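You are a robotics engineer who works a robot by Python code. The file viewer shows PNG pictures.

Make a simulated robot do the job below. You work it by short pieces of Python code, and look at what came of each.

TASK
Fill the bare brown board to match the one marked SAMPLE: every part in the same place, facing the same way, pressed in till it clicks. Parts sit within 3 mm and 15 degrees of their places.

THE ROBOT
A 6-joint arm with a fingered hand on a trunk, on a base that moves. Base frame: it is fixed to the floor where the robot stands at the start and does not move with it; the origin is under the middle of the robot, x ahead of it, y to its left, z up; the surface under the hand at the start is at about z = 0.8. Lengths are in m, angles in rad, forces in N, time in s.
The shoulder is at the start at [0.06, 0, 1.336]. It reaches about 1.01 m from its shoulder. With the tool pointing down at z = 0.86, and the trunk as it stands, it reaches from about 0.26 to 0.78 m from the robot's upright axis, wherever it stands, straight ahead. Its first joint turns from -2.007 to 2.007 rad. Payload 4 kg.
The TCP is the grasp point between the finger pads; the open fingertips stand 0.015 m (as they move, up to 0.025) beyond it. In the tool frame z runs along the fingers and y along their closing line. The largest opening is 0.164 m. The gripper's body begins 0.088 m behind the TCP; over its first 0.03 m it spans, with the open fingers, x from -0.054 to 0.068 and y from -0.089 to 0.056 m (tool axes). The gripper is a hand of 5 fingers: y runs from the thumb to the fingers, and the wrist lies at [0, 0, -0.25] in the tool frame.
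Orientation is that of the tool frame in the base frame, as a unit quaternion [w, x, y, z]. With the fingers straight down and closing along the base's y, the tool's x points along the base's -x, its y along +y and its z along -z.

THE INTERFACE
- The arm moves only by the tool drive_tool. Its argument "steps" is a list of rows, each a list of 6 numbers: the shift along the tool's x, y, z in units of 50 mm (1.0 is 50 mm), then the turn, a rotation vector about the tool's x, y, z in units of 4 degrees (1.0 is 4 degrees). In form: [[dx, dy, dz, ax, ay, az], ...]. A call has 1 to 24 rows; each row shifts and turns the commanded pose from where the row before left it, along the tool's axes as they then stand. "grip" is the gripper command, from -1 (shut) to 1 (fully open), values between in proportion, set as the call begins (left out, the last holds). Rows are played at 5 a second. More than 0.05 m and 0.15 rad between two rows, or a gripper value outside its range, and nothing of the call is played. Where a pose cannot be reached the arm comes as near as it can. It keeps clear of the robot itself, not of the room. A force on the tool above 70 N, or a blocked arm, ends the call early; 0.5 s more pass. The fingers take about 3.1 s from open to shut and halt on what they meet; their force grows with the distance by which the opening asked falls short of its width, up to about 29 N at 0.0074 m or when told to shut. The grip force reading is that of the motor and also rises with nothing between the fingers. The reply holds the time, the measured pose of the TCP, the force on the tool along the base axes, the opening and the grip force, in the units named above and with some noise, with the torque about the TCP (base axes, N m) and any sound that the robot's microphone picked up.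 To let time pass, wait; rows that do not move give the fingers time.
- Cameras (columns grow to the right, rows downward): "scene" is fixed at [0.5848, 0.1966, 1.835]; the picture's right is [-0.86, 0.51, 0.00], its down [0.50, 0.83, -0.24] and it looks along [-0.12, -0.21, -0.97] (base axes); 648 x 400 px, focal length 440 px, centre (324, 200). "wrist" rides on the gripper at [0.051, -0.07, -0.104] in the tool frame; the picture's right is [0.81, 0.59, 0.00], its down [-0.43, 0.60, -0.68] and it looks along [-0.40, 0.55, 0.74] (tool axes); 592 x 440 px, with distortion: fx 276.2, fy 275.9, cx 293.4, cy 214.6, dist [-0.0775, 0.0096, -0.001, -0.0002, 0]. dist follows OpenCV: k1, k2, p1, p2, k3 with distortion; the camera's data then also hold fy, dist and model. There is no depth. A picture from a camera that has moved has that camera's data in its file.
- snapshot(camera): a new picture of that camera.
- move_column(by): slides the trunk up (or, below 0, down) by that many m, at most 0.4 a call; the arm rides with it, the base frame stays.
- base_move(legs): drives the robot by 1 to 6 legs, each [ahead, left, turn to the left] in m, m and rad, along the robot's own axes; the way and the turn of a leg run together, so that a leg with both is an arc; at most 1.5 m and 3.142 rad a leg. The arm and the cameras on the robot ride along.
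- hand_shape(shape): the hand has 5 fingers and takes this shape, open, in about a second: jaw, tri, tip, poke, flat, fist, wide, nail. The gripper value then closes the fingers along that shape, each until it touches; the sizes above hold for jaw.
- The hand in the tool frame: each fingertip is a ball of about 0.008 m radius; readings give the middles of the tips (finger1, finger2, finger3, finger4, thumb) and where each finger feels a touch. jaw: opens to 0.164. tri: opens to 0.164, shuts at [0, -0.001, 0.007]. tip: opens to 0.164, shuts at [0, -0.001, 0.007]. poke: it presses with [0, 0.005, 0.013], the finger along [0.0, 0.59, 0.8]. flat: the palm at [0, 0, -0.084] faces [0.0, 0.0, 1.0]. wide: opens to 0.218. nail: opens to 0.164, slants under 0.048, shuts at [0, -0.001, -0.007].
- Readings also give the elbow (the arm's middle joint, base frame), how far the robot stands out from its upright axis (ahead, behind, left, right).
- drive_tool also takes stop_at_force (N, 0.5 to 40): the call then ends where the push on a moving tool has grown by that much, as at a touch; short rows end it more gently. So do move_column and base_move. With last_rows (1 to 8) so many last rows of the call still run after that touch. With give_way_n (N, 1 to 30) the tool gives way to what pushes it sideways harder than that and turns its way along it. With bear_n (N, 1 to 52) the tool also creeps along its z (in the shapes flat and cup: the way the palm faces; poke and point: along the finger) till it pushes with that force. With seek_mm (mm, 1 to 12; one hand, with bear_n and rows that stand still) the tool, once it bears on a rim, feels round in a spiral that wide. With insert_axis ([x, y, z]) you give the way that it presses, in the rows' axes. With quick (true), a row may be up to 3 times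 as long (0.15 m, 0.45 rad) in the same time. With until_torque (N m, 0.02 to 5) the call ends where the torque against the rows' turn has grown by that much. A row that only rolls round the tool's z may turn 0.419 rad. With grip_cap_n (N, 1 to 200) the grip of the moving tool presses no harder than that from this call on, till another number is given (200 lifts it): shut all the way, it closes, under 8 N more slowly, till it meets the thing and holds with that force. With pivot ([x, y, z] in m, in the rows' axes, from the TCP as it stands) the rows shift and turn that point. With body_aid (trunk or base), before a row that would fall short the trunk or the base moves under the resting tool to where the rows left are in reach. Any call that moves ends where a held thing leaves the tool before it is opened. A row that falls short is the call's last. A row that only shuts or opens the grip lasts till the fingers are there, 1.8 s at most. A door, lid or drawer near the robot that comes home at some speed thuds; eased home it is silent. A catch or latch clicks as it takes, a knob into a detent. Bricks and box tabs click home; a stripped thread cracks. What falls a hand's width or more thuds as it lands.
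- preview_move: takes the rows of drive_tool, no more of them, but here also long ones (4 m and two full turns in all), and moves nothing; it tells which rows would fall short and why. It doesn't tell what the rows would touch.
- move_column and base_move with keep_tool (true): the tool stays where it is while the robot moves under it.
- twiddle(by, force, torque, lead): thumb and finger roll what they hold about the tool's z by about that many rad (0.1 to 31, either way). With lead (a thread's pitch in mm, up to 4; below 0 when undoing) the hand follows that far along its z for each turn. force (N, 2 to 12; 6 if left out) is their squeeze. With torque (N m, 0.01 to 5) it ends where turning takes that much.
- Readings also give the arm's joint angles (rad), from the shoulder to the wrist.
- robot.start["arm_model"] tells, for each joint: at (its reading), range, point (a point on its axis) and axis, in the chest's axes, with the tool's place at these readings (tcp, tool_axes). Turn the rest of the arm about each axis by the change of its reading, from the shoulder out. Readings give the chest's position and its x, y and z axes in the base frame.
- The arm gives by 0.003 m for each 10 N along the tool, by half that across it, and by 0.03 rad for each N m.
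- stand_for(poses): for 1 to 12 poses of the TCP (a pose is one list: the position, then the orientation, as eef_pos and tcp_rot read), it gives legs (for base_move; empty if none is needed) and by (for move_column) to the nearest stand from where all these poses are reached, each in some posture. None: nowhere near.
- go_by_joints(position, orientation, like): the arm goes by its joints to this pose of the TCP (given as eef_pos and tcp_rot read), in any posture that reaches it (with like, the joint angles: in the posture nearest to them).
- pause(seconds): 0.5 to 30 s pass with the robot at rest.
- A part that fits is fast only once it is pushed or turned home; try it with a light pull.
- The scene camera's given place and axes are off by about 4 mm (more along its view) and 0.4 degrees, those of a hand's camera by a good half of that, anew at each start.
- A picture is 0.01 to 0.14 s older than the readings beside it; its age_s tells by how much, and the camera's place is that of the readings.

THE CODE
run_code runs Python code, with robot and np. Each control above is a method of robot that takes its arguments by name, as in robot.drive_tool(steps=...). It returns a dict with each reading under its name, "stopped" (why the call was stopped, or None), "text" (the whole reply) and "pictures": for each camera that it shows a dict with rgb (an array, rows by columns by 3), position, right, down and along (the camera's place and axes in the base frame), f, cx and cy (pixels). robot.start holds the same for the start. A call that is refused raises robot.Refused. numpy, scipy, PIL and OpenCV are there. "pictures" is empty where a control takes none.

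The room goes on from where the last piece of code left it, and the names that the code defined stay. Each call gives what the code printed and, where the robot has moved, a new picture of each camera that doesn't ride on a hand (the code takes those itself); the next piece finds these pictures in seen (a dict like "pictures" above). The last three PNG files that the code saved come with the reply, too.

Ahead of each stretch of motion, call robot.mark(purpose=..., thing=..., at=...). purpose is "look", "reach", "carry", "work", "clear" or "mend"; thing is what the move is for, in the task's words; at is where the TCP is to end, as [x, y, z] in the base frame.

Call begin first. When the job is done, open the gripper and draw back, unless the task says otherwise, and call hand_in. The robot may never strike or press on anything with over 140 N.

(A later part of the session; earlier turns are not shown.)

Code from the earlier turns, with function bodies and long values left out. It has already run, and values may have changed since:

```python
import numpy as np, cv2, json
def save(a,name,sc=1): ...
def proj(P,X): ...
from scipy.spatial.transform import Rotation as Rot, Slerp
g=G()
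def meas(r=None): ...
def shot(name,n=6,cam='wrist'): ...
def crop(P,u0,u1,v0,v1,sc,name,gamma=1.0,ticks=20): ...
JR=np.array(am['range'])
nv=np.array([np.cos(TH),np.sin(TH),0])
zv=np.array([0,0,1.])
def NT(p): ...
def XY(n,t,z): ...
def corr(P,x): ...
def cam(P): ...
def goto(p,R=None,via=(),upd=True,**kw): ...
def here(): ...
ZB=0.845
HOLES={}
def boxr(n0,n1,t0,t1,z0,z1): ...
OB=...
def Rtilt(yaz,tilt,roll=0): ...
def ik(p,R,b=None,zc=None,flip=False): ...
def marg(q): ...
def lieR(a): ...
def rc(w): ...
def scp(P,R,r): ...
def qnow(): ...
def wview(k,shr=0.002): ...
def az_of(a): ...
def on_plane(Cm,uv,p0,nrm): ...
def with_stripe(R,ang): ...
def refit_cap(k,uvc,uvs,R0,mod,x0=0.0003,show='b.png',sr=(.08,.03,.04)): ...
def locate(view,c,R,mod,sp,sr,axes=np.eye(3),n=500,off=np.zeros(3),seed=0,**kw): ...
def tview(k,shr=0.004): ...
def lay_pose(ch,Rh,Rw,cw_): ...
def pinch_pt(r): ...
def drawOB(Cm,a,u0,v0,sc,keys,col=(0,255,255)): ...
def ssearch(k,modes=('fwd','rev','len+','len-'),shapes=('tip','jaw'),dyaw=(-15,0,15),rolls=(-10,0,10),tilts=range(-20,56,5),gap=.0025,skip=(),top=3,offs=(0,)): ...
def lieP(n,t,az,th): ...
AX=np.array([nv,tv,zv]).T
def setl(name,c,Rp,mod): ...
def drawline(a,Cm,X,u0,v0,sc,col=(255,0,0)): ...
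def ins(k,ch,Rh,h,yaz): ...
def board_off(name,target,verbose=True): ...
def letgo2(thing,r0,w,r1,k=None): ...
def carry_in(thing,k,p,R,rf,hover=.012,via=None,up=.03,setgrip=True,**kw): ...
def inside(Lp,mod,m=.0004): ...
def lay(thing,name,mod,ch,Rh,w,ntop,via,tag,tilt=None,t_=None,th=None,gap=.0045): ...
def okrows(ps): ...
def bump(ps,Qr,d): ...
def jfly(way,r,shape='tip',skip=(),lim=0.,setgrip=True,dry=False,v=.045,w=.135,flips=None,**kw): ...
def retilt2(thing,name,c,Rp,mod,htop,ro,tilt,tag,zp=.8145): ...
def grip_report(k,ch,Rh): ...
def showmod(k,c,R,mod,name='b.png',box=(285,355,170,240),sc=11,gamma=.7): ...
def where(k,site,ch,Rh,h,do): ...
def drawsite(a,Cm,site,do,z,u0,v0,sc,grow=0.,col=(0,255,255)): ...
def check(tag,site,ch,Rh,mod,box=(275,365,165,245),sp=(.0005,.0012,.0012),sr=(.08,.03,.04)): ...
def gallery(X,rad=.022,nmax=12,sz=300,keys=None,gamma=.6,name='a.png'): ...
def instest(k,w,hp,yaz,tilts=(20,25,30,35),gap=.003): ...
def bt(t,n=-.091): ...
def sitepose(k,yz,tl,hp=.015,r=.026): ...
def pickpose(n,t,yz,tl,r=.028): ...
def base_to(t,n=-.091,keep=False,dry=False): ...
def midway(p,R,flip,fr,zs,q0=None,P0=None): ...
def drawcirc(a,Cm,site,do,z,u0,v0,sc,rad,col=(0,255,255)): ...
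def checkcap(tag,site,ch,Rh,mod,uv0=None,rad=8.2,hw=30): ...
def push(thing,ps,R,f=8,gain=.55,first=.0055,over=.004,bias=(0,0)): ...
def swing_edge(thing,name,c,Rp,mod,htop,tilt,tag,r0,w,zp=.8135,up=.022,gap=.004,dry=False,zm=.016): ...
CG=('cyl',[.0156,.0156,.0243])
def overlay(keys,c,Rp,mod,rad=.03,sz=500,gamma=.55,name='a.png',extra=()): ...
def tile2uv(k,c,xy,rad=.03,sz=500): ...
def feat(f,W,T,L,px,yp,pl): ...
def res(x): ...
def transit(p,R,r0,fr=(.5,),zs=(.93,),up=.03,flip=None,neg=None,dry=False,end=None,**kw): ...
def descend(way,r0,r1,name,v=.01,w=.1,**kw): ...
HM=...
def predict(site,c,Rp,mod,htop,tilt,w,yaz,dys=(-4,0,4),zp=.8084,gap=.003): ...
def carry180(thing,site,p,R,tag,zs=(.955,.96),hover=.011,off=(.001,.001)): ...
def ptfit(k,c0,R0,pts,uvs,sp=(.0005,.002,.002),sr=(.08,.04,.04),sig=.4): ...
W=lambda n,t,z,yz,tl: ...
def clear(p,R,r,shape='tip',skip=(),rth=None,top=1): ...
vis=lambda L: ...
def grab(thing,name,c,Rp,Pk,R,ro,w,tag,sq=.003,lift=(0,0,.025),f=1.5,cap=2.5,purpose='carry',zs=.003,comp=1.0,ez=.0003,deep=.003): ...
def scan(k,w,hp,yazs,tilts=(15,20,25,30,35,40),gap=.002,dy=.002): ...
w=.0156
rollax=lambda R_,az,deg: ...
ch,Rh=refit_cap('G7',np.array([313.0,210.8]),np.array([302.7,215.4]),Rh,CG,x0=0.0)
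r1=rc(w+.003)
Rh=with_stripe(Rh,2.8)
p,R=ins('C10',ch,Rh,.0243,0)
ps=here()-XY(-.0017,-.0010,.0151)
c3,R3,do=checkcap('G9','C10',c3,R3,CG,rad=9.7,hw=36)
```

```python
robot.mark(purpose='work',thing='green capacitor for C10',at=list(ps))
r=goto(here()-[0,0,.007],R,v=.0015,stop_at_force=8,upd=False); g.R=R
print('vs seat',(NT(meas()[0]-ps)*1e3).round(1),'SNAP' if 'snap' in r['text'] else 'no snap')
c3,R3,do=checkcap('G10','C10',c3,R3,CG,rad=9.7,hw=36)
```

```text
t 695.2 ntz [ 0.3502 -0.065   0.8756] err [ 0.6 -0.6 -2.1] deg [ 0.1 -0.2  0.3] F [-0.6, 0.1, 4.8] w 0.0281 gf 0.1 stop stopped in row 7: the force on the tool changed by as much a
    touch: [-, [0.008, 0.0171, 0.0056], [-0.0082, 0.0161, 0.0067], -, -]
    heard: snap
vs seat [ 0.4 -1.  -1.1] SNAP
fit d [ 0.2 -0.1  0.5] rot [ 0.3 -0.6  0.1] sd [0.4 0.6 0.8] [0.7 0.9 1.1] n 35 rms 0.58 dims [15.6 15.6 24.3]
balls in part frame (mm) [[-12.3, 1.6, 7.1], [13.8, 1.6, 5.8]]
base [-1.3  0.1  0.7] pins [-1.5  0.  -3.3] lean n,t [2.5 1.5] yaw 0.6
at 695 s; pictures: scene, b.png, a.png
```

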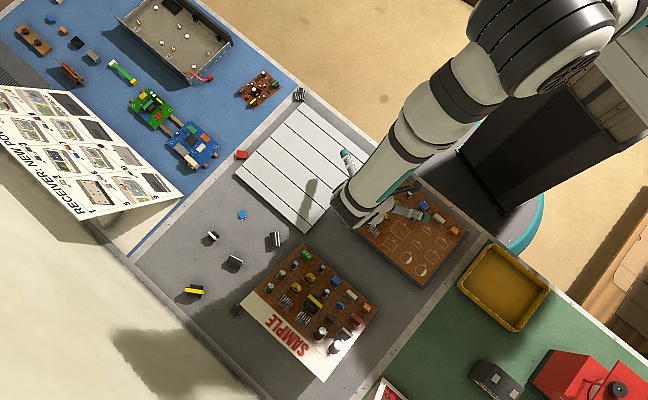

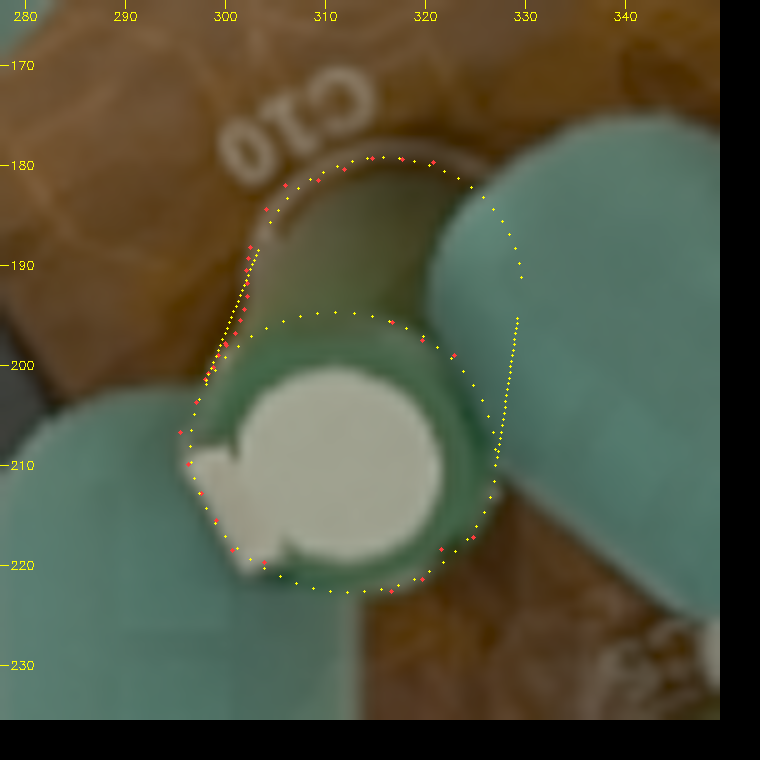

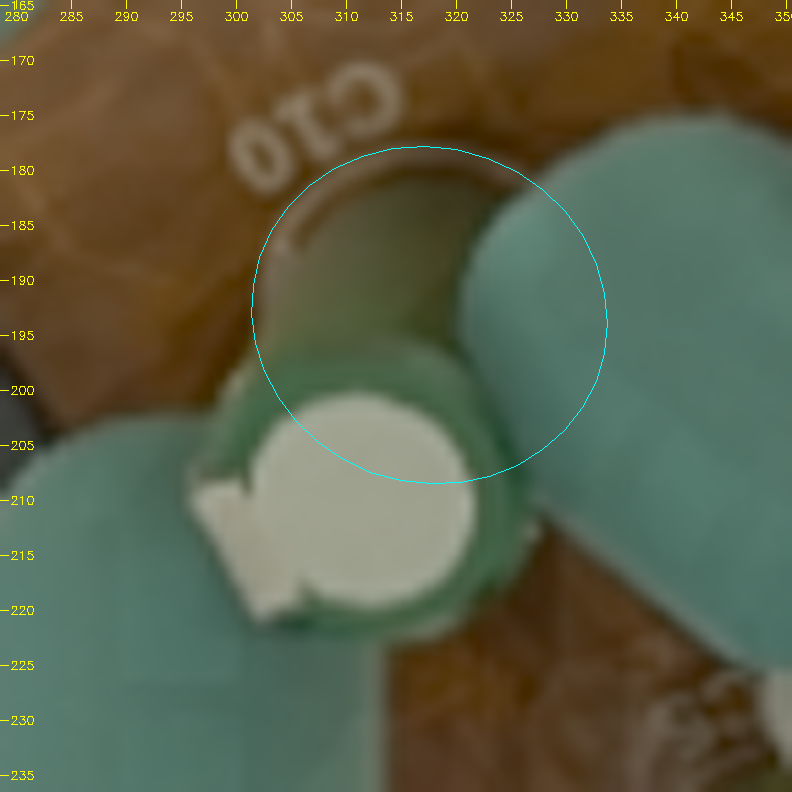

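```python
r1=rc(w+.0042); r=letgo2('green capacitor for C10',g.rf,w,r1,'C10')
P=shot('G11',4); save(crop(P,260,380,160,260,8,None,.7,10),'a.png'); print(clear(here(),g.R,r1,top=3))
```

```text
t 696.3 ntz [ 0.3446 -0.0641  0.878 ] err [-2.5  0.2 -0.1] deg [ 0.2 -0.1  0.3] F [-0.7, 1.5, 2.4] w 0.0351 gf 0.1 stop 
    mean force: [-1.84, 1.48, 3.26]
    touch: [-, [0.008, 0.0218, 0.0061], [-0.0082, 0.0208, 0.0073], -, -]
t 697.6 ntz [ 0.3429 -0.0646  0.8775] err [-1.2  0.1 -2.4] deg [ 0.  -0.1  0.4] F [0.1, 1.9, 1.3] w 0.0408 gf 0.1 stop 
    mean force: [-1.25, 1.4, 0.78]
    touch: [-, [0.0084, 0.0235, 0.006], -, -, -]
t 698.5 ntz [ 0.3418 -0.0648  0.8784] err [-1.8 -0.3 -1.7] deg [ 0.2 -0.1  0.2] F [0.7, 0.6, 0.8] w 0.0452 gf 0.0 stop 
    mean force: [0.05, -0.06, -0.07]
x [17.4 17.1] want 17.9 free no pop
[(-0.7, 'bC10', 'f3'), (1.5, 'bL9', 'f2'), (3.5, 'bQ4', 'f2')]
at 699 s; pictures: scene, a.png
```

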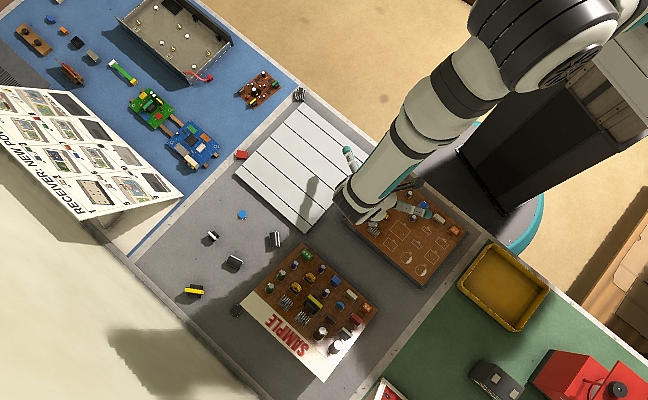

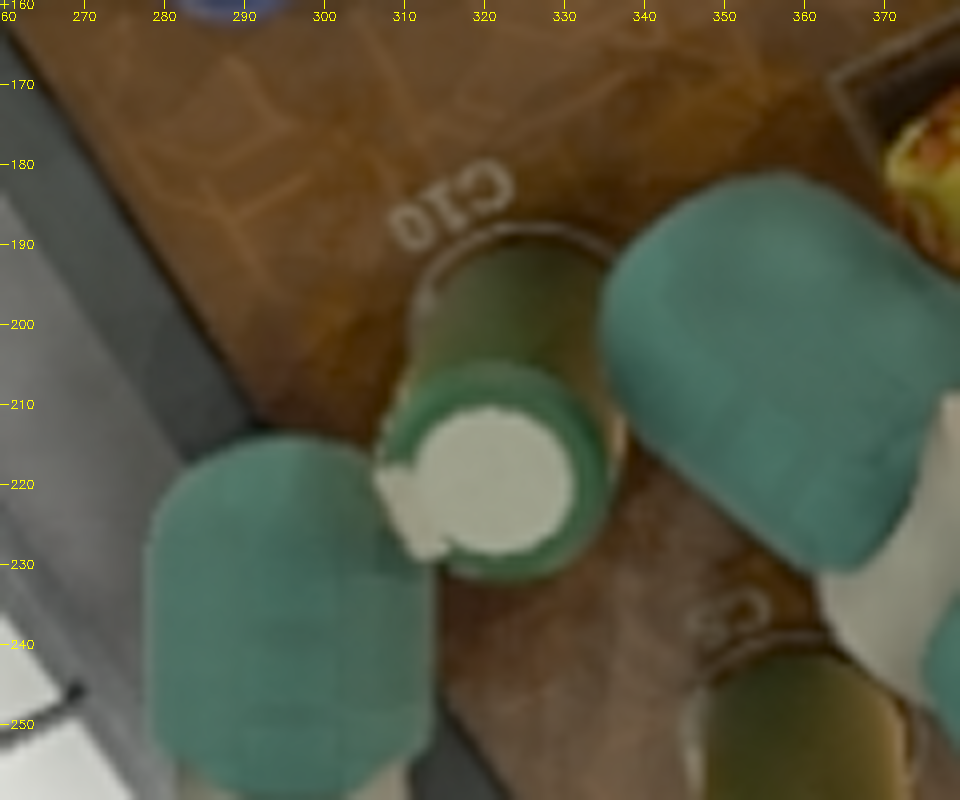

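```python
print(g.last['stands out'],g.last['trunk travel left (down, up)'],g.last['robot x, y, heading'])
ssearch('hsR',shapes=('tip',),dyaw=(-10,0,10),rolls=(0,))
scan('Q3',.023,.024,(172,176,180,184,188),tilts=(15,20,25,30,35),gap=.002)
gallery(XY(.247,-.386,.808),rad=.035,nmax=8)
```

```text
[0.619, 0.327, 0.308, 0.308] [-0.947, 0.043] [-0.1287, 0.1018, 0.0]
hsR fwd tip [(0, 0, 15, 0, (2.8, 'table', 'f2')), (0, 0, 20, 0, (2.8, 'table', 'f2')), (0, 0, 25, 0, (2.8, 'table', 'f2'))]
hsR rev tip [(0, 0, 10, 0, (2.8, 'table', 'f2')), (0, 0, 15, 0, (2.8, 'table', 'f2')), (0, 0, 20, 0, (2.8, 'table', 'f2'))]
hsR len+ tip [(-10, 0, 0, 0, (-1.4, 'plate', 'f2')), (-10, 0, 5, 0, (-1.4, 'plate', 'f2')), (-10, 0, 10, 0, (-1.4, 'plate', 'f2'))]
hsR len- tip [(-10, 0, 15, 0, (-3.6, 'plate', 'f3')), (-10, 0, 20, 0, (-4.1, 'plate', 'f3')), (-10, 0, 25, 0, (-4.6, 'plate', 'f3'))]
172   4.0 Q4/f2   4.4 Q4/f2   4.8 Q4/f2   5.2 Q4/f2   5.2 Q4/f2
176   2.0 Q4/f2   2.3 Q4/f2   2.6 Q4/f2   3.0 Q4/f2   3.3 Q4/f2
180   0.4 Q4/f2   0.5 Q4/f2   0.7 Q4/f2   0.9 Q4/f2   1.2 Q4/f2
184  -0.4 Q4/f2  -0.7 Q4/f2  -0.8 Q4/f2  -0.7 Q4/f2  -0.6 Q4/f2
188  -0.8 Q4/f2  -1.2 Q4/f2  -1.4 Q4/f2  -1.5 Q4/f2  -1.5 Q4/f2
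at 699 s; pictures: a.png
```

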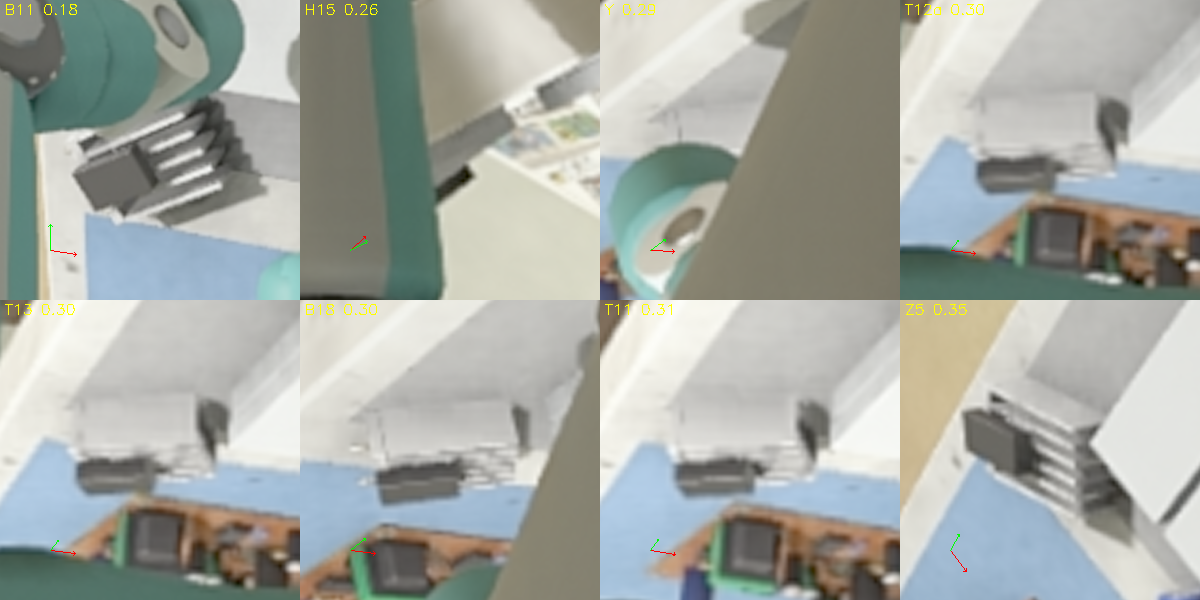

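```python
n_,t_,_=HOLES['Q4']
OB['bQ4']=boxr(n_-.00375,n_+.00825,t_-.0115,t_+.0115,ZB,ZB+.0297); OB['bQ4c']=boxr(n_-.00825,n_-.00375,t_-.00525,t_+.00525,ZB,ZB+.017)
ims=[]
for k in('G8','G11'):
    Cm=cam(k); do=board_off(k,'Q4',False); u,v=proj(Cm,XY(n_,t_,ZB+.015)).round().astype(int); a=crop(g.pics[k],u-50,u+50,v-50,v+50,7,None,.6,10)
    sv={x:OB[x] for x in('bQ4','bQ4c')}
    for x in sv: OB[x]=(sv[x][0]+do,)+tuple(sv[x][1:])
    drawOB(Cm,a,u-50,v-50,7,['bQ4','bQ4c']); OB.update(sv); ims.append(a)
save(np.hstack(ims),'a.png')
for hp in(.022,.025):
    scan('Q3',.023,hp,(174,177,180,183),tilts=(15,20,25,30,35),gap=.002,dy=-.001)
print([k for k in g.pics if k[0]=='H'])
```

```text
174   3.6 Q4/f2   4.1 Q4/f2   4.5 Q4/f2   4.6 Q4/f2   4.7 Q4/f2
177   2.1 Q4/f2   2.6 Q4/f2   3.0 Q4/f2   3.4 Q4/f2   3.8 Q4/f2
180   0.8 Q4/f2   1.2 Q4/f2   1.5 Q4/f2   1.9 Q4/f2   2.2 Q4/f2
183  -0.2 Q4/f2  -0.0 Q4/f2   0.2 Q4/f2   0.5 Q4/f2   0.7 Q4/f2
174   4.1 Q4/f2   4.4 Q4/f2   4.5 Q4/f2   4.6 Q4/f2   4.7 Q4/f2
177   2.7 Q4/f2   2.9 Q4/f2   3.2 Q4/f2   3.5 Q4/f2   3.8 Q4/f2
180   1.5 Q4/f2   1.6 Q4/f2   1.7 Q4/f2   1.9 Q4/f2   2.2 Q4/f2
183   0.7 Q4/f2   0.5 Q4/f2   0.4 Q4/f2   0.5 Q4/f2   0.7 Q4/f2
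['H', 'H2', 'H3', 'H10', 'H11a', 'H12', 'H13', 'H14', 'H15', 'H16a', 'H16b', 'H17', 'H18', 'H19', 'H20']
at 699 s; pictures: a.png
```

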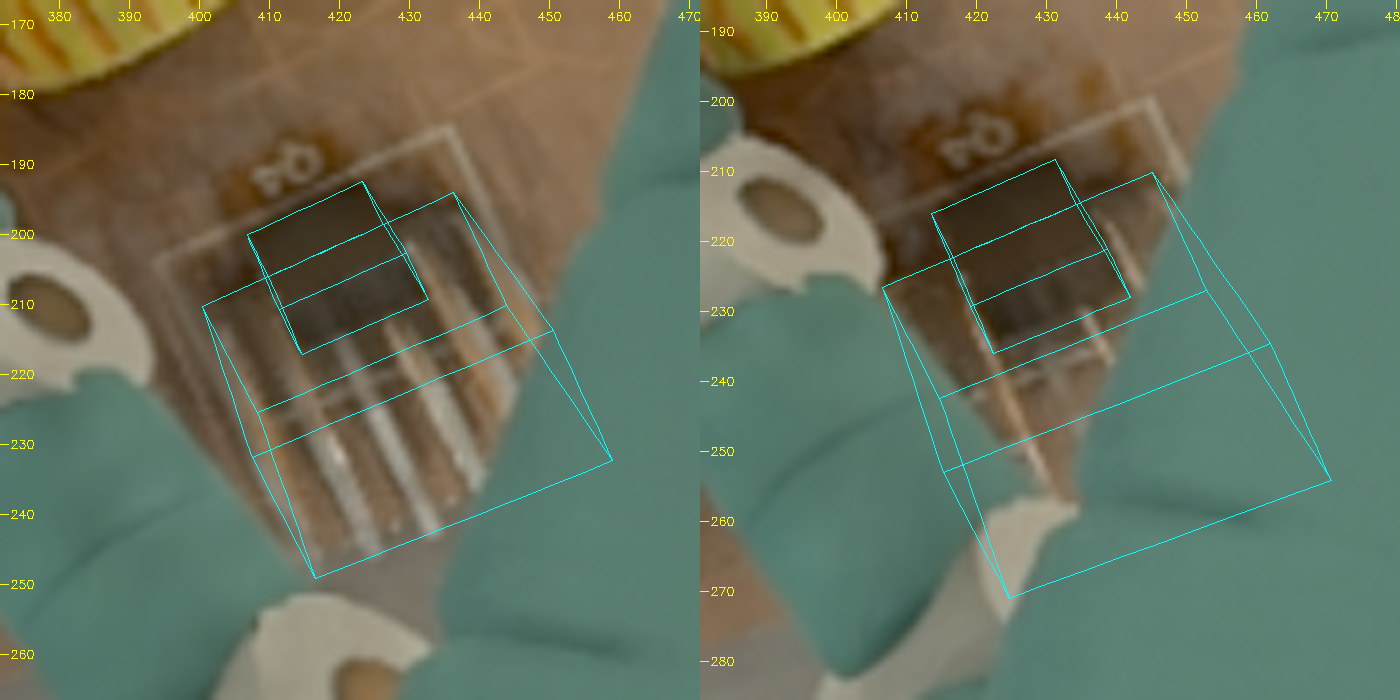

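```python
b2=np.r_[XY(-.091,-.13,0)[:2],0]
print(JR, qnow().round(2))
def ikb(P,yaz,tl,w_=.023,b=b2):
    R=Rtilt(yaz,tl); p=scp(P,R,rc(w_)); o=[]
    for f in(False,True):
        q=ik(p,R,b=b,flip=f); o.append(None if q is None else (q.round(2)[[0,1,3,4,5,6]].tolist(),round(float(marg(q)),2)))
    return o
for tl in(10,20,30): print('hsR',tl,ikb(XY(.247,-.386,.81),-146,tl))
for tl in(20,30): print('lay',tl,ikb(XY(.222,-.345,.81),0,tl))
print('edge',ikb(XY(.213,-.345,.809),0,-63))
for k in('Q3','C2','C1'): print(k,ikb(XY(*HOLES[k][:2],.87),180,27))
for k in('C11','V12','D7'): print(k,ikb(XY(*HOLES[k][:2],.86),0,25))
```

```text
[[-1.9548  1.9548]
 [-0.3142  2.7053]
 [ 0.      0.    ]
 [ 0.0349  2.5656]
 [-2.8623  2.8623]
 [-1.4137  1.4137]
 [-3.002   3.002 ]] [ 0.06  1.28  0.    1.56 -0.22  0.68 -0.19]
hsR 10 [([0.44, 1.31, 1.9, -1.04, -0.2, 2.83], 0.17), ([0.44, 1.31, 1.9, 2.11, 0.2, -0.31], 0.67)]
hsR 20 [([0.56, 1.33, 1.9, -1.25, -0.37, 2.91], 0.09), ([0.56, 1.33, 1.9, 1.89, 0.37, -0.23], 0.67)]
hsR 30 [([0.68, 1.37, 1.87, -1.43, -0.53, 2.96], 0.04), ([0.68, 1.37, 1.87, 1.72, 0.53, -0.18], 0.7)]
lay 20 [([0.24, 1.33, 1.85, -0.61, 0.32, 0.06], 0.71), ([0.24, 1.33, 1.85, 2.53, -0.32, -3.08], -0.08)]
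lay 30 [([0.19, 1.38, 1.71, -0.46, 0.57, -0.04], 0.85), ([0.19, 1.38, 1.71, 2.68, -0.57, 3.1], -0.1)]
edge [([1.23, 1.85, 1.72, -1.33, -1.16, -0.47], 0.26), ([1.23, 1.85, 1.72, 1.81, 1.16, 2.67], 0.26)]
Q3 [([-0.79, 1.19, 1.94, 0.49, -0.46, 3.13], -0.13), ([-0.79, 1.19, 1.94, -2.65, 0.46, -0.01], 0.21)]
C2 [([-0.88, 1.2, 1.88, 0.65, -0.42, 3.05], -0.05), ([-0.88, 1.2, 1.88, -2.49, 0.42, -0.09], 0.38)]
C1 [([-0.96, 1.21, 1.81, 0.84, -0.38, 2.93], 0.07), ([-0.96, 1.21, 1.81, -2.3, 0.38, -0.21], 0.56)]
C11 [([-0.85, 1.3, 1.52, 0.33, 0.73, 0.24], 0.69), ([-0.85, 1.3, 1.52, -2.81, -0.73, -2.9], 0.05)]
V12 [([-0.77, 1.28, 1.6, 0.3, 0.68, 0.18], 0.73), ([-0.77, 1.28, 1.6, -2.84, -0.68, -2.96], 0.02)]
D7 [([-0.74, 1.32, 1.46, 0.25, 0.78, 0.21], 0.64), ([-0.74, 1.32, 1.46, -2.89, -0.78, -2.93], -0.02)]
at 699 s; pictures: none, as the robot has not moved
```

```python
w=.023; ro=rc(w+.009); R=Rtilt(-146,20); p=scp(XY(.247,-.386+.266,.895),R,ro)
robot.mark(purpose='reach',thing='heat sink for Q3',at=list(scp(XY(.247,-.386,.81),R,ro)))
p0=here()+[0,0,.025]
r=goto(p0,g.R,v=.012)
print('POP' if 'pop' in r['text'] else 'no pop')
wm,fm=midway(p,R,True,(.3,.65),(.935,.93))
way=wm+[(p,R)]; g.r0=r1
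try: r=jfly(way,ro,flips=fm+[True],w=.147)
finally: g.r0=None
print(r['joint angles'])
```

```text
t 699.7 ntz [ 0.3432 -0.0645  0.9037] err [1.3 0.7 0.3] deg [ 0.2 -0.1  0.2] F [0.0, -0.5, -0.8] w 0.0452 gf 0.2 stop 
no pop
[ 0.31  1.05  0.    1.84  0.38  0.59 -0.16]
[ 0.49  1.02  0.    2.01  1.07  0.47 -0.11]
clearance 13.3 ('bL9', 'f2') 0 / 20
t 704.8 ntz [ 0.2716 -0.1038  0.9126] err [ 0.7  0.4 -0.3] deg [ 0.2 -0.   0.2] F [1.0, -0.1, 0.0] w 0.0667 gf 0.1 stop 
[0.546, 1.07, 0.0, 2.1, 1.758, 0.358, -0.075]
at 705 s; pictures: scene
```

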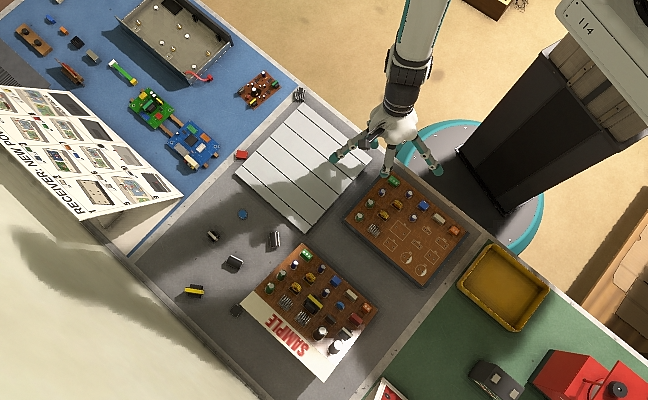

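```python
S=seen['scene']; Cs=corr(dict(S,avg=S['rgb'].astype(np.float32)),g.cs)
a=cv2.resize(S['rgb'],None,fx=2,fy=2,interpolation=cv2.INTER_CUBIC)
th=np.radians(np.arange(0,361,10))
for t_,col in((.136,(255,255,0)),(-.13,(255,0,0))):
    X=np.array([XY(-.091+.308*np.cos(x),t_+.308*np.sin(x),0.0) for x in th]); drawline(a,Cs,X,0,0,2,col)
save(a,'a.png'); print(NT(on_plane(Cs,np.array([493,22]),np.zeros(3),zv)))
ims=[]
for k in('G3','G4'):
    b=g.pics[k]['avg'].clip(0,255).astype(np.uint8).copy(); Cm=cam(k)
    X=np.array([XY(-.091+.308*np.cos(x),-.13+.308*np.sin(x),0.0) for x in th]); ok=((X-Cm['position'])@Cm['along'])/np.linalg.norm(X-Cm['position'],axis=1)>.6
    for pt in proj(Cm,X[ok]): cv2.circle(b,tuple(pt.astype(int).tolist()),2,(255,0,0),-1)
    ims.append(b)
save(np.hstack(ims),'b.png')
```

```text
[-0.9363 -0.2521  0.    ]
at 705 s; pictures: a.png, b.png
```

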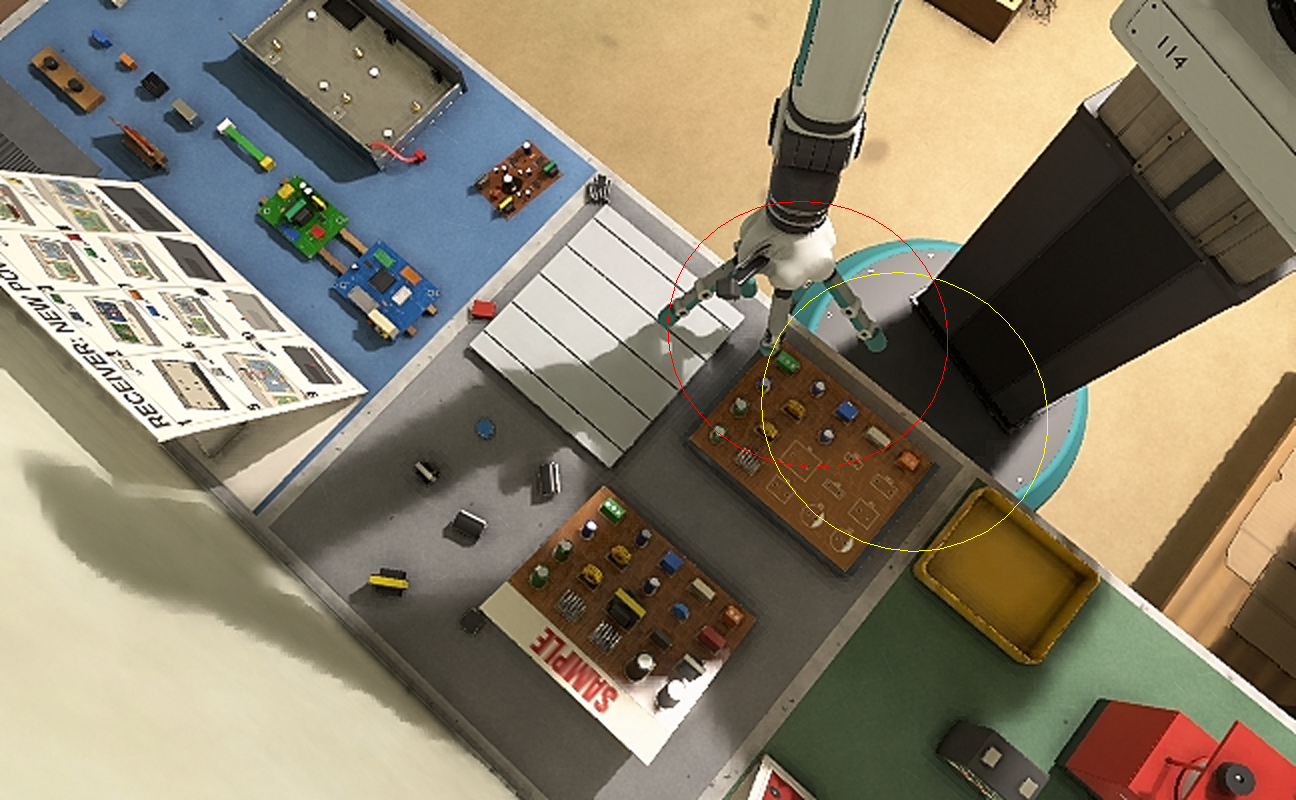

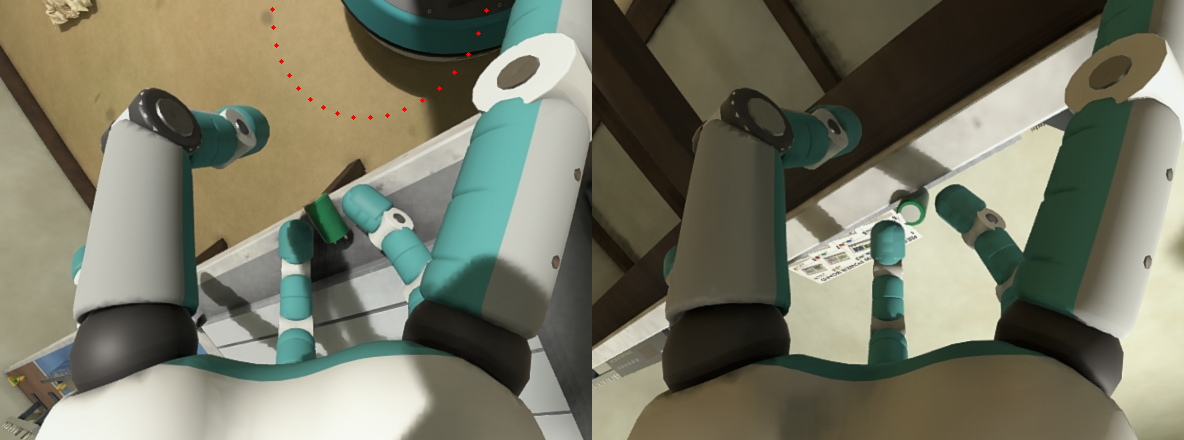

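```python
print('leg',NT(on_plane(cam('G3'),np.array([358,165]),np.zeros(3),zv)))
r=base_to(-.13)
P=shot('Q1',6); c,Rp=lieP(.247,-.386,-146,.0165); Cm=cam('Q1'); print(proj(Cm,c)); overlay(['Q1'],c,Rp,HM,rad=.04,sz=800); save(P['avg'].clip(0,255).astype(np.uint8),'b.png'); print(NT(pinch_pt(ro)),az_of(g.R[:,1]))
```

```text
leg [ 0.2891 -0.3974  0.    ]
t 707.2 ntz [ 0.2724 -0.3718  0.9138] err [0. 0. 0.] deg [0. 0. 0.] F [-0.2, -0.2, 0.6] w 0.0667 gf 0.0 stop 
base [-0.0963 -0.1315  0.    ] 0.005
[336.3717 177.3816]
[ 0.2487 -0.3878  0.8958] -145.8723816305892
at 707 s; pictures: scene, a.png, b.png
```

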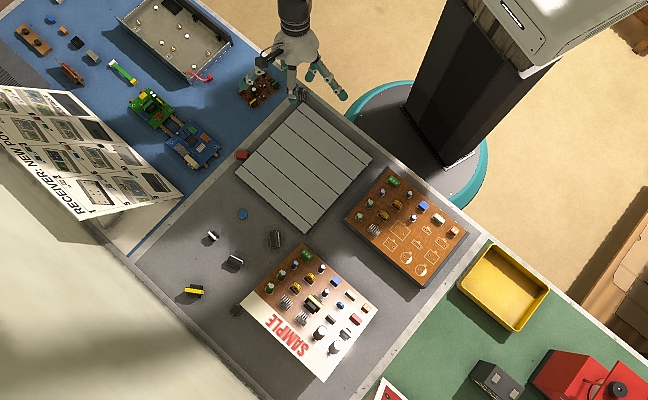

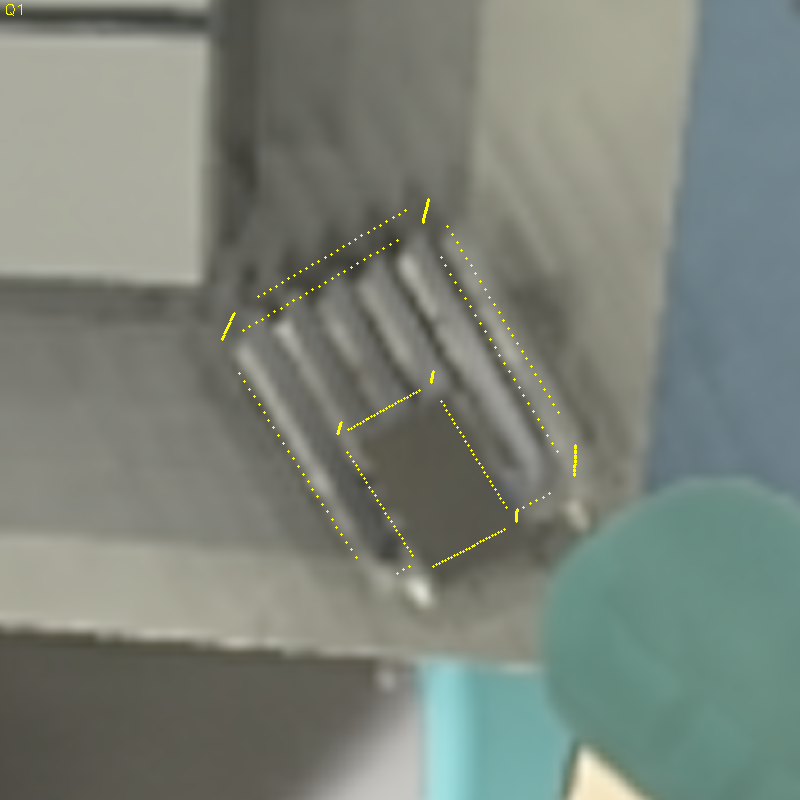

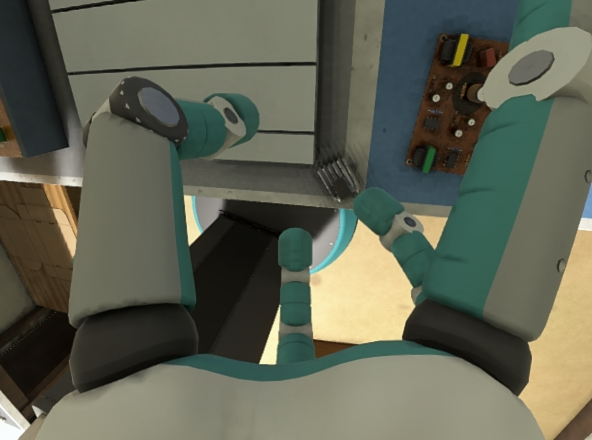

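```python
c,Rp=locate(wview('Q1'),XY(.2455,-.387,.80825),Rp,HM,(.002,.002,.0003),(.003,.003,.04),axes=AX,show='b.png'); print(NT(c),az_of(-Rp[:,2])); setl('hsR',c,Rp,HM)
a=crop(g.pics['Q1'],20,500,0,240,3,None,.7,20); drawOB(Cm,a,20,0,3,['plate','holder','pcb1']); drawline(a,Cm,np.array([XY(.215,t_,.8) for t_ in np.linspace(-.55,-.1,30)]),20,0,3); save(a,'a.png')
Pk=np.r_[c[:2],.8092]; R=Rtilt(az_of(-Rp[:,2]),20); print(clear(scp(Pk,R,ro),R,ro,skip=('lhsR',),top=3),clear(scp(Pk,R,rc(w)-.004),R,rc(w)-.004,skip=('lhsR',),top=3))
```

```text
coarse [ 0.  -0.6  0.1] [0.  0.  0.2] 23.6
fit d [0.3 0.2 0.1] rot [-0.1  0.  -1.9] sd [0.2 0.1 0.3] [0.2 0.2 0.4] n 160 rms 0.63 dims [23.  16.5 29.7]
[ 0.2458 -0.3874  0.8085] -147.69750326841202
[(2.2, 'table', 'f2'), (15.4, 'plate', 'th'), (17.6, 'pcb1', 'f2')] [(2.2, 'table', 'f2'), (8.3, 'plate', 'th'), (12.1, 'pcb1c', 'f1')]
at 707 s; pictures: b.png, a.png
```

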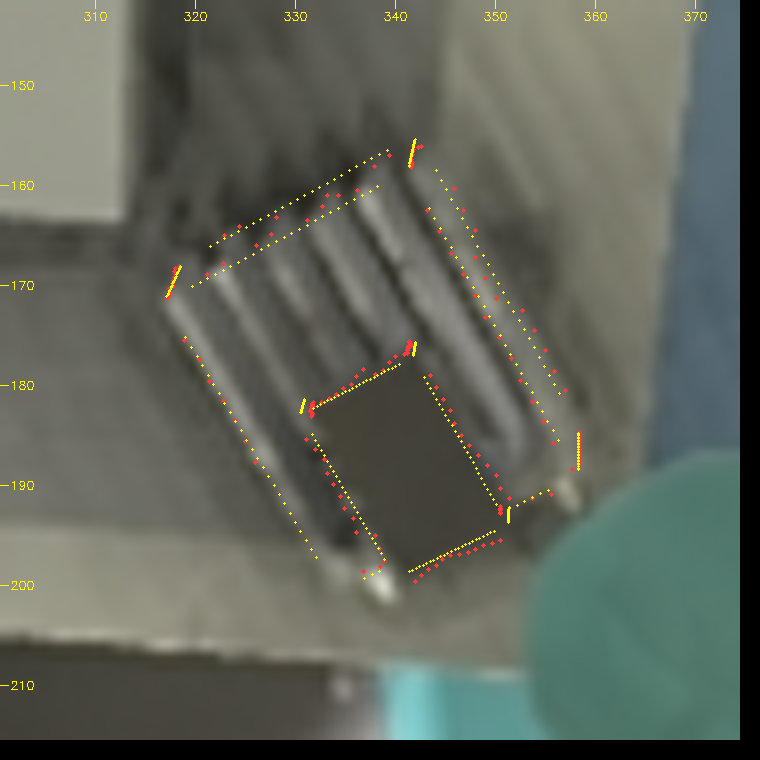

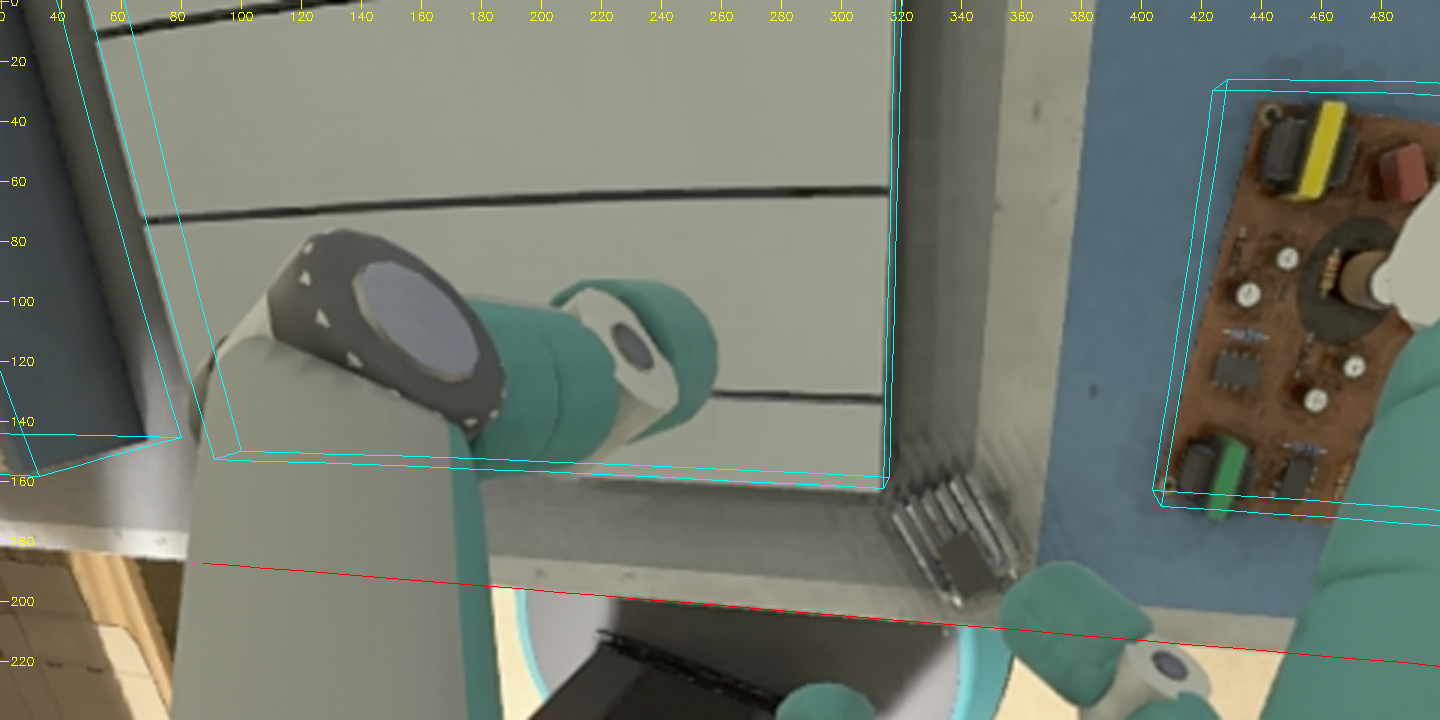

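```python
robot.mark(purpose='reach',thing='heat sink for Q3',at=list(scp(Pk,R,ro)))
way=[(scp(Pk+[0,0,.035],R,ro),R),(scp(Pk+[0,0,.012],R,ro),R)]
r=descend(way,ro,ro,'hsR',v=.025,setgrip=False)
P=shot('Q2',6); c,Rp=locate(wview('Q2'),c,Rp,HM,(.001,.001,.0003),(.003,.003,.02),axes=AX,show='b.png'); print(NT(c),az_of(-Rp[:,2]),NT(pinch_pt(ro)))
```

```text
clearance 14.2 ('table', 'f2') 4 / 5
t 708.5 ntz [ 0.2685 -0.3714  0.8383] err [-1.6  0.3 -0.8] deg [ 0.1 -0.3  0.1] F [-0.1, -0.2, -0.8] w 0.0667 gf 0.0 stop 
coarse [-1.  -0.3  0.2] [-0.  -0.  -0.7] 18.7
fit d [ 0.7 -0.   0.5] rot [0.  0.  0.4] sd [0.2 0.1 0.5] [0.2 0.2 0.3] n 114 rms 0.55 dims [23.  16.5 29.7]
[ 0.2455 -0.3878  0.8093] -148.0286985557084 [ 0.2443 -0.3867  0.8204]
at 709 s; pictures: scene, b.png
```

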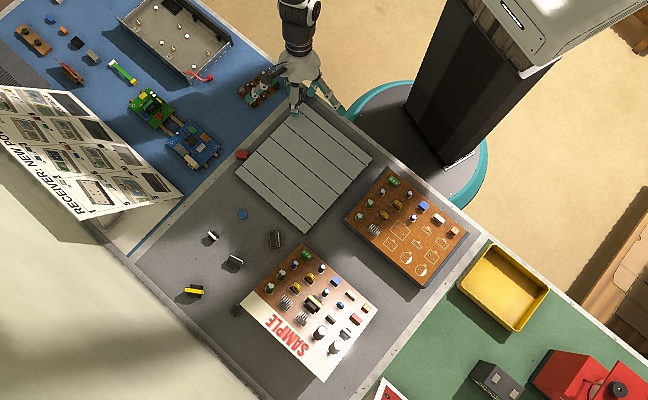

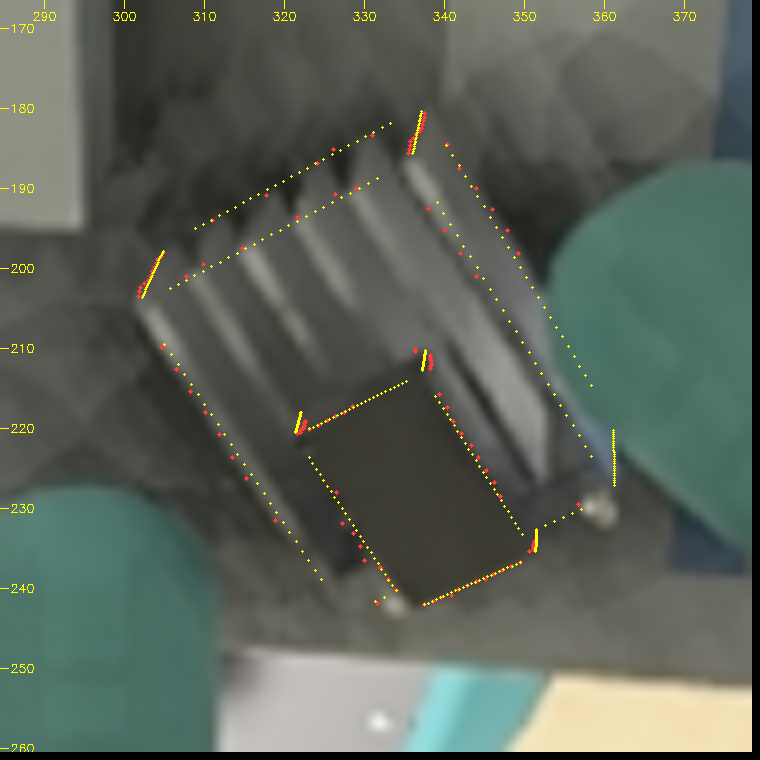

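```python
c=np.r_[c[:2],.8085]; Pk=np.r_[(c-Rp[:,2]*.001)[:2],.8086]; R=Rtilt(az_of(-Rp[:,2]),20)
ch,Rh=grab('heat sink for Q3','hsR',c,Rp,Pk,R,ro,w,'Q3',sq=.0038,cap=7,lift=(0,0,.03))
c3,R3=locate(tview('Q3b'),ch,Rh,HM,(.0005,.0015,.0015),(.06,.02,.02),show='b.png'); grip_report('Q3b',c3,R3); print([NT((g.R@R3)[:,i]).round(3) for i in range(3)])
```

```text
t 709.7 ntz [ 0.2699 -0.3724  0.8286] err [ 0.7  1.  -0.9] deg [ 0.1 -0.1 -0.1] F [0.2, -0.3, -1.2] w 0.0667 gf 0.1 stop 
t 711.0 ntz [ 0.2632 -0.3763  0.8288] err [-1.3 -1.   1.1] deg [ 0.1 -0.1 -0.1] F [0.0, 0.2, 0.3] w 0.0534 gf 0.0 stop 
    mean force: [-0.07, -0.04, 0.09]
t 712.4 ntz [ 0.2652 -0.3763  0.8265] err [ 1.9  0.6 -2.3] deg [ 0.1 -0.1 -0.1] F [0.2, -0.1, -0.1] w 0.0516 gf 0.0 stop stopped in row 5: the force on the tool changed by as much a
t 713.4 ntz [ 0.2653 -0.3759  0.8264] err [ 0.   0.4 -0.1] deg [ 0.1 -0.1 -0.1] F [-0.3, -0.1, -0.4] w 0.0518 gf 0.1 stop stopped in row 2: the force on the tool changed by as much a
pinch pt [ 0.2452 -0.3885  0.8103] want [ 0.2446 -0.3883  0.8086]
t 714.5 ntz [ 0.2627 -0.3777  0.8231] err [ 0.6  0.4 -2.2] deg [ 0.1 -0.1 -0.1] F [-0.3, 0.1, -0.4] w 0.044 gf 0.0 stop 
    mean force: [-0.14, 0.2, -0.27]
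    touch: [-, [0.0124, 0.0215, 0.0054], [-0.0122, 0.0211, 0.0051], -, -]
t 716.0 ntz [ 0.2617 -0.3774  0.8547] err [-0.5  0.4 -0.6] deg [ 0.2 -0.1  0.1] F [-0.1, -0.7, 0.0] w 0.0435 gf 0.0 stop 
    touch: [-, [0.0121, 0.0238, 0.0062], [-0.0122, 0.0236, 0.0059], -, -]
[[0.0183, 0.0238, 0.006], [-0.0187, 0.0243, 0.0065]] [0.0006, -0.029, 0.0068]
coarse [ 0.5 -0.8  0.7] [-0.8 -0.7 -0.6] 21.4
fit d [ 0.7  0.1 -0. ] rot [-2.3  1.6 -1.9] sd [0.2 0.3 0.4] [0.7 0.9 0.6] n 120 rms 0.51 dims [23.  16.5 29.7]
balls in part frame (mm) [[-17.6, 0.5, -1.8], [19.4, 1.0, -0.8]]
[array([-0.559,  0.828, -0.029]), array([0.032, 0.057, 0.998]), array([ 0.828,  0.557, -0.058])]
at 716 s; pictures: scene, a.png, b.png
```

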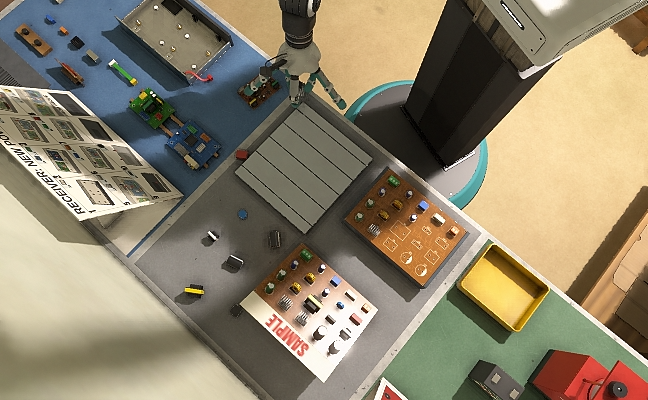

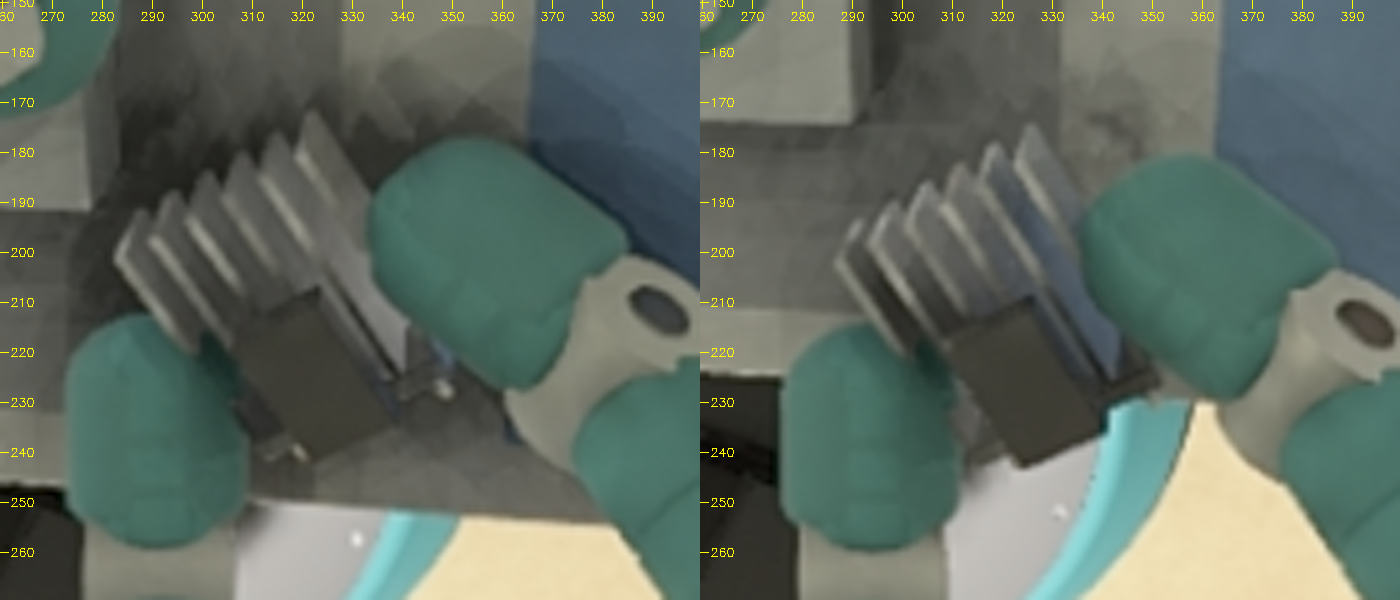

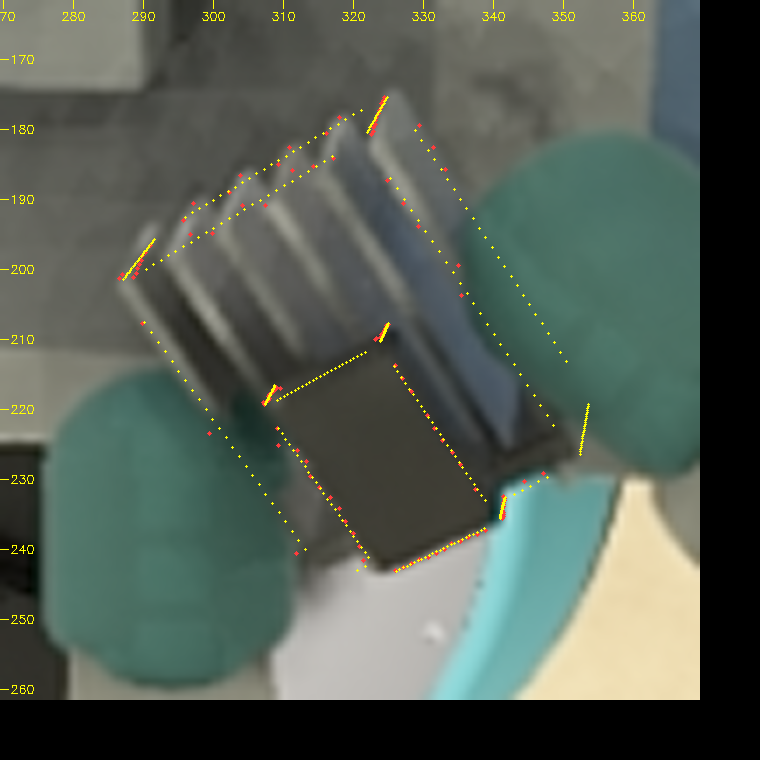

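```python
ch,Rh=c3,R3; TS=-.352
def q4(R): q=Rot.from_matrix(R).as_quat(); return [q[3],q[0],q[1],q[2]]
for t_ in(-.33,-.352):
  for tl in(-63,-68):
    R_=Rtilt(0,tl); p_=scp(XY(.213,t_,.8085),R_,rc(.032)); print(t_,tl,robot.stand_for(poses=[list(map(float,p_))+list(map(float,q4(R_)))])['text'][:150])
cw=XY(.207+.01485,TS,.80825); pl,Rl=lay_pose(ch,Rh,lieR(nv),cw); print(az_of(Rl[:,1]),np.degrees(np.arcsin(-Rl[2,1])),clear(pl,Rl,g.rl,top=3),clear(pl-Rl[:,1]*.809*(ro-g.rl),Rl,ro,top=3))
```

```text
-0.33 -63 legs: []
by: 0.0
-0.33 -68 legs: []
by: 0.0
-0.352 -63 legs: []
by: 0.0
-0.352 -68 legs: []
by: 0.0
-2.725288325801936 23.257992163384316 [(0.9, 'table', 'f2'), (7.1, 'plate', 'f2'), (52.3, 'pcb1', 'f3')] [(0.7, 'table', 'f2'), (9.3, 'plate', 'f2'), (50.5, 'pcb1', 'f3')]
at 716 s; pictures: scene
```

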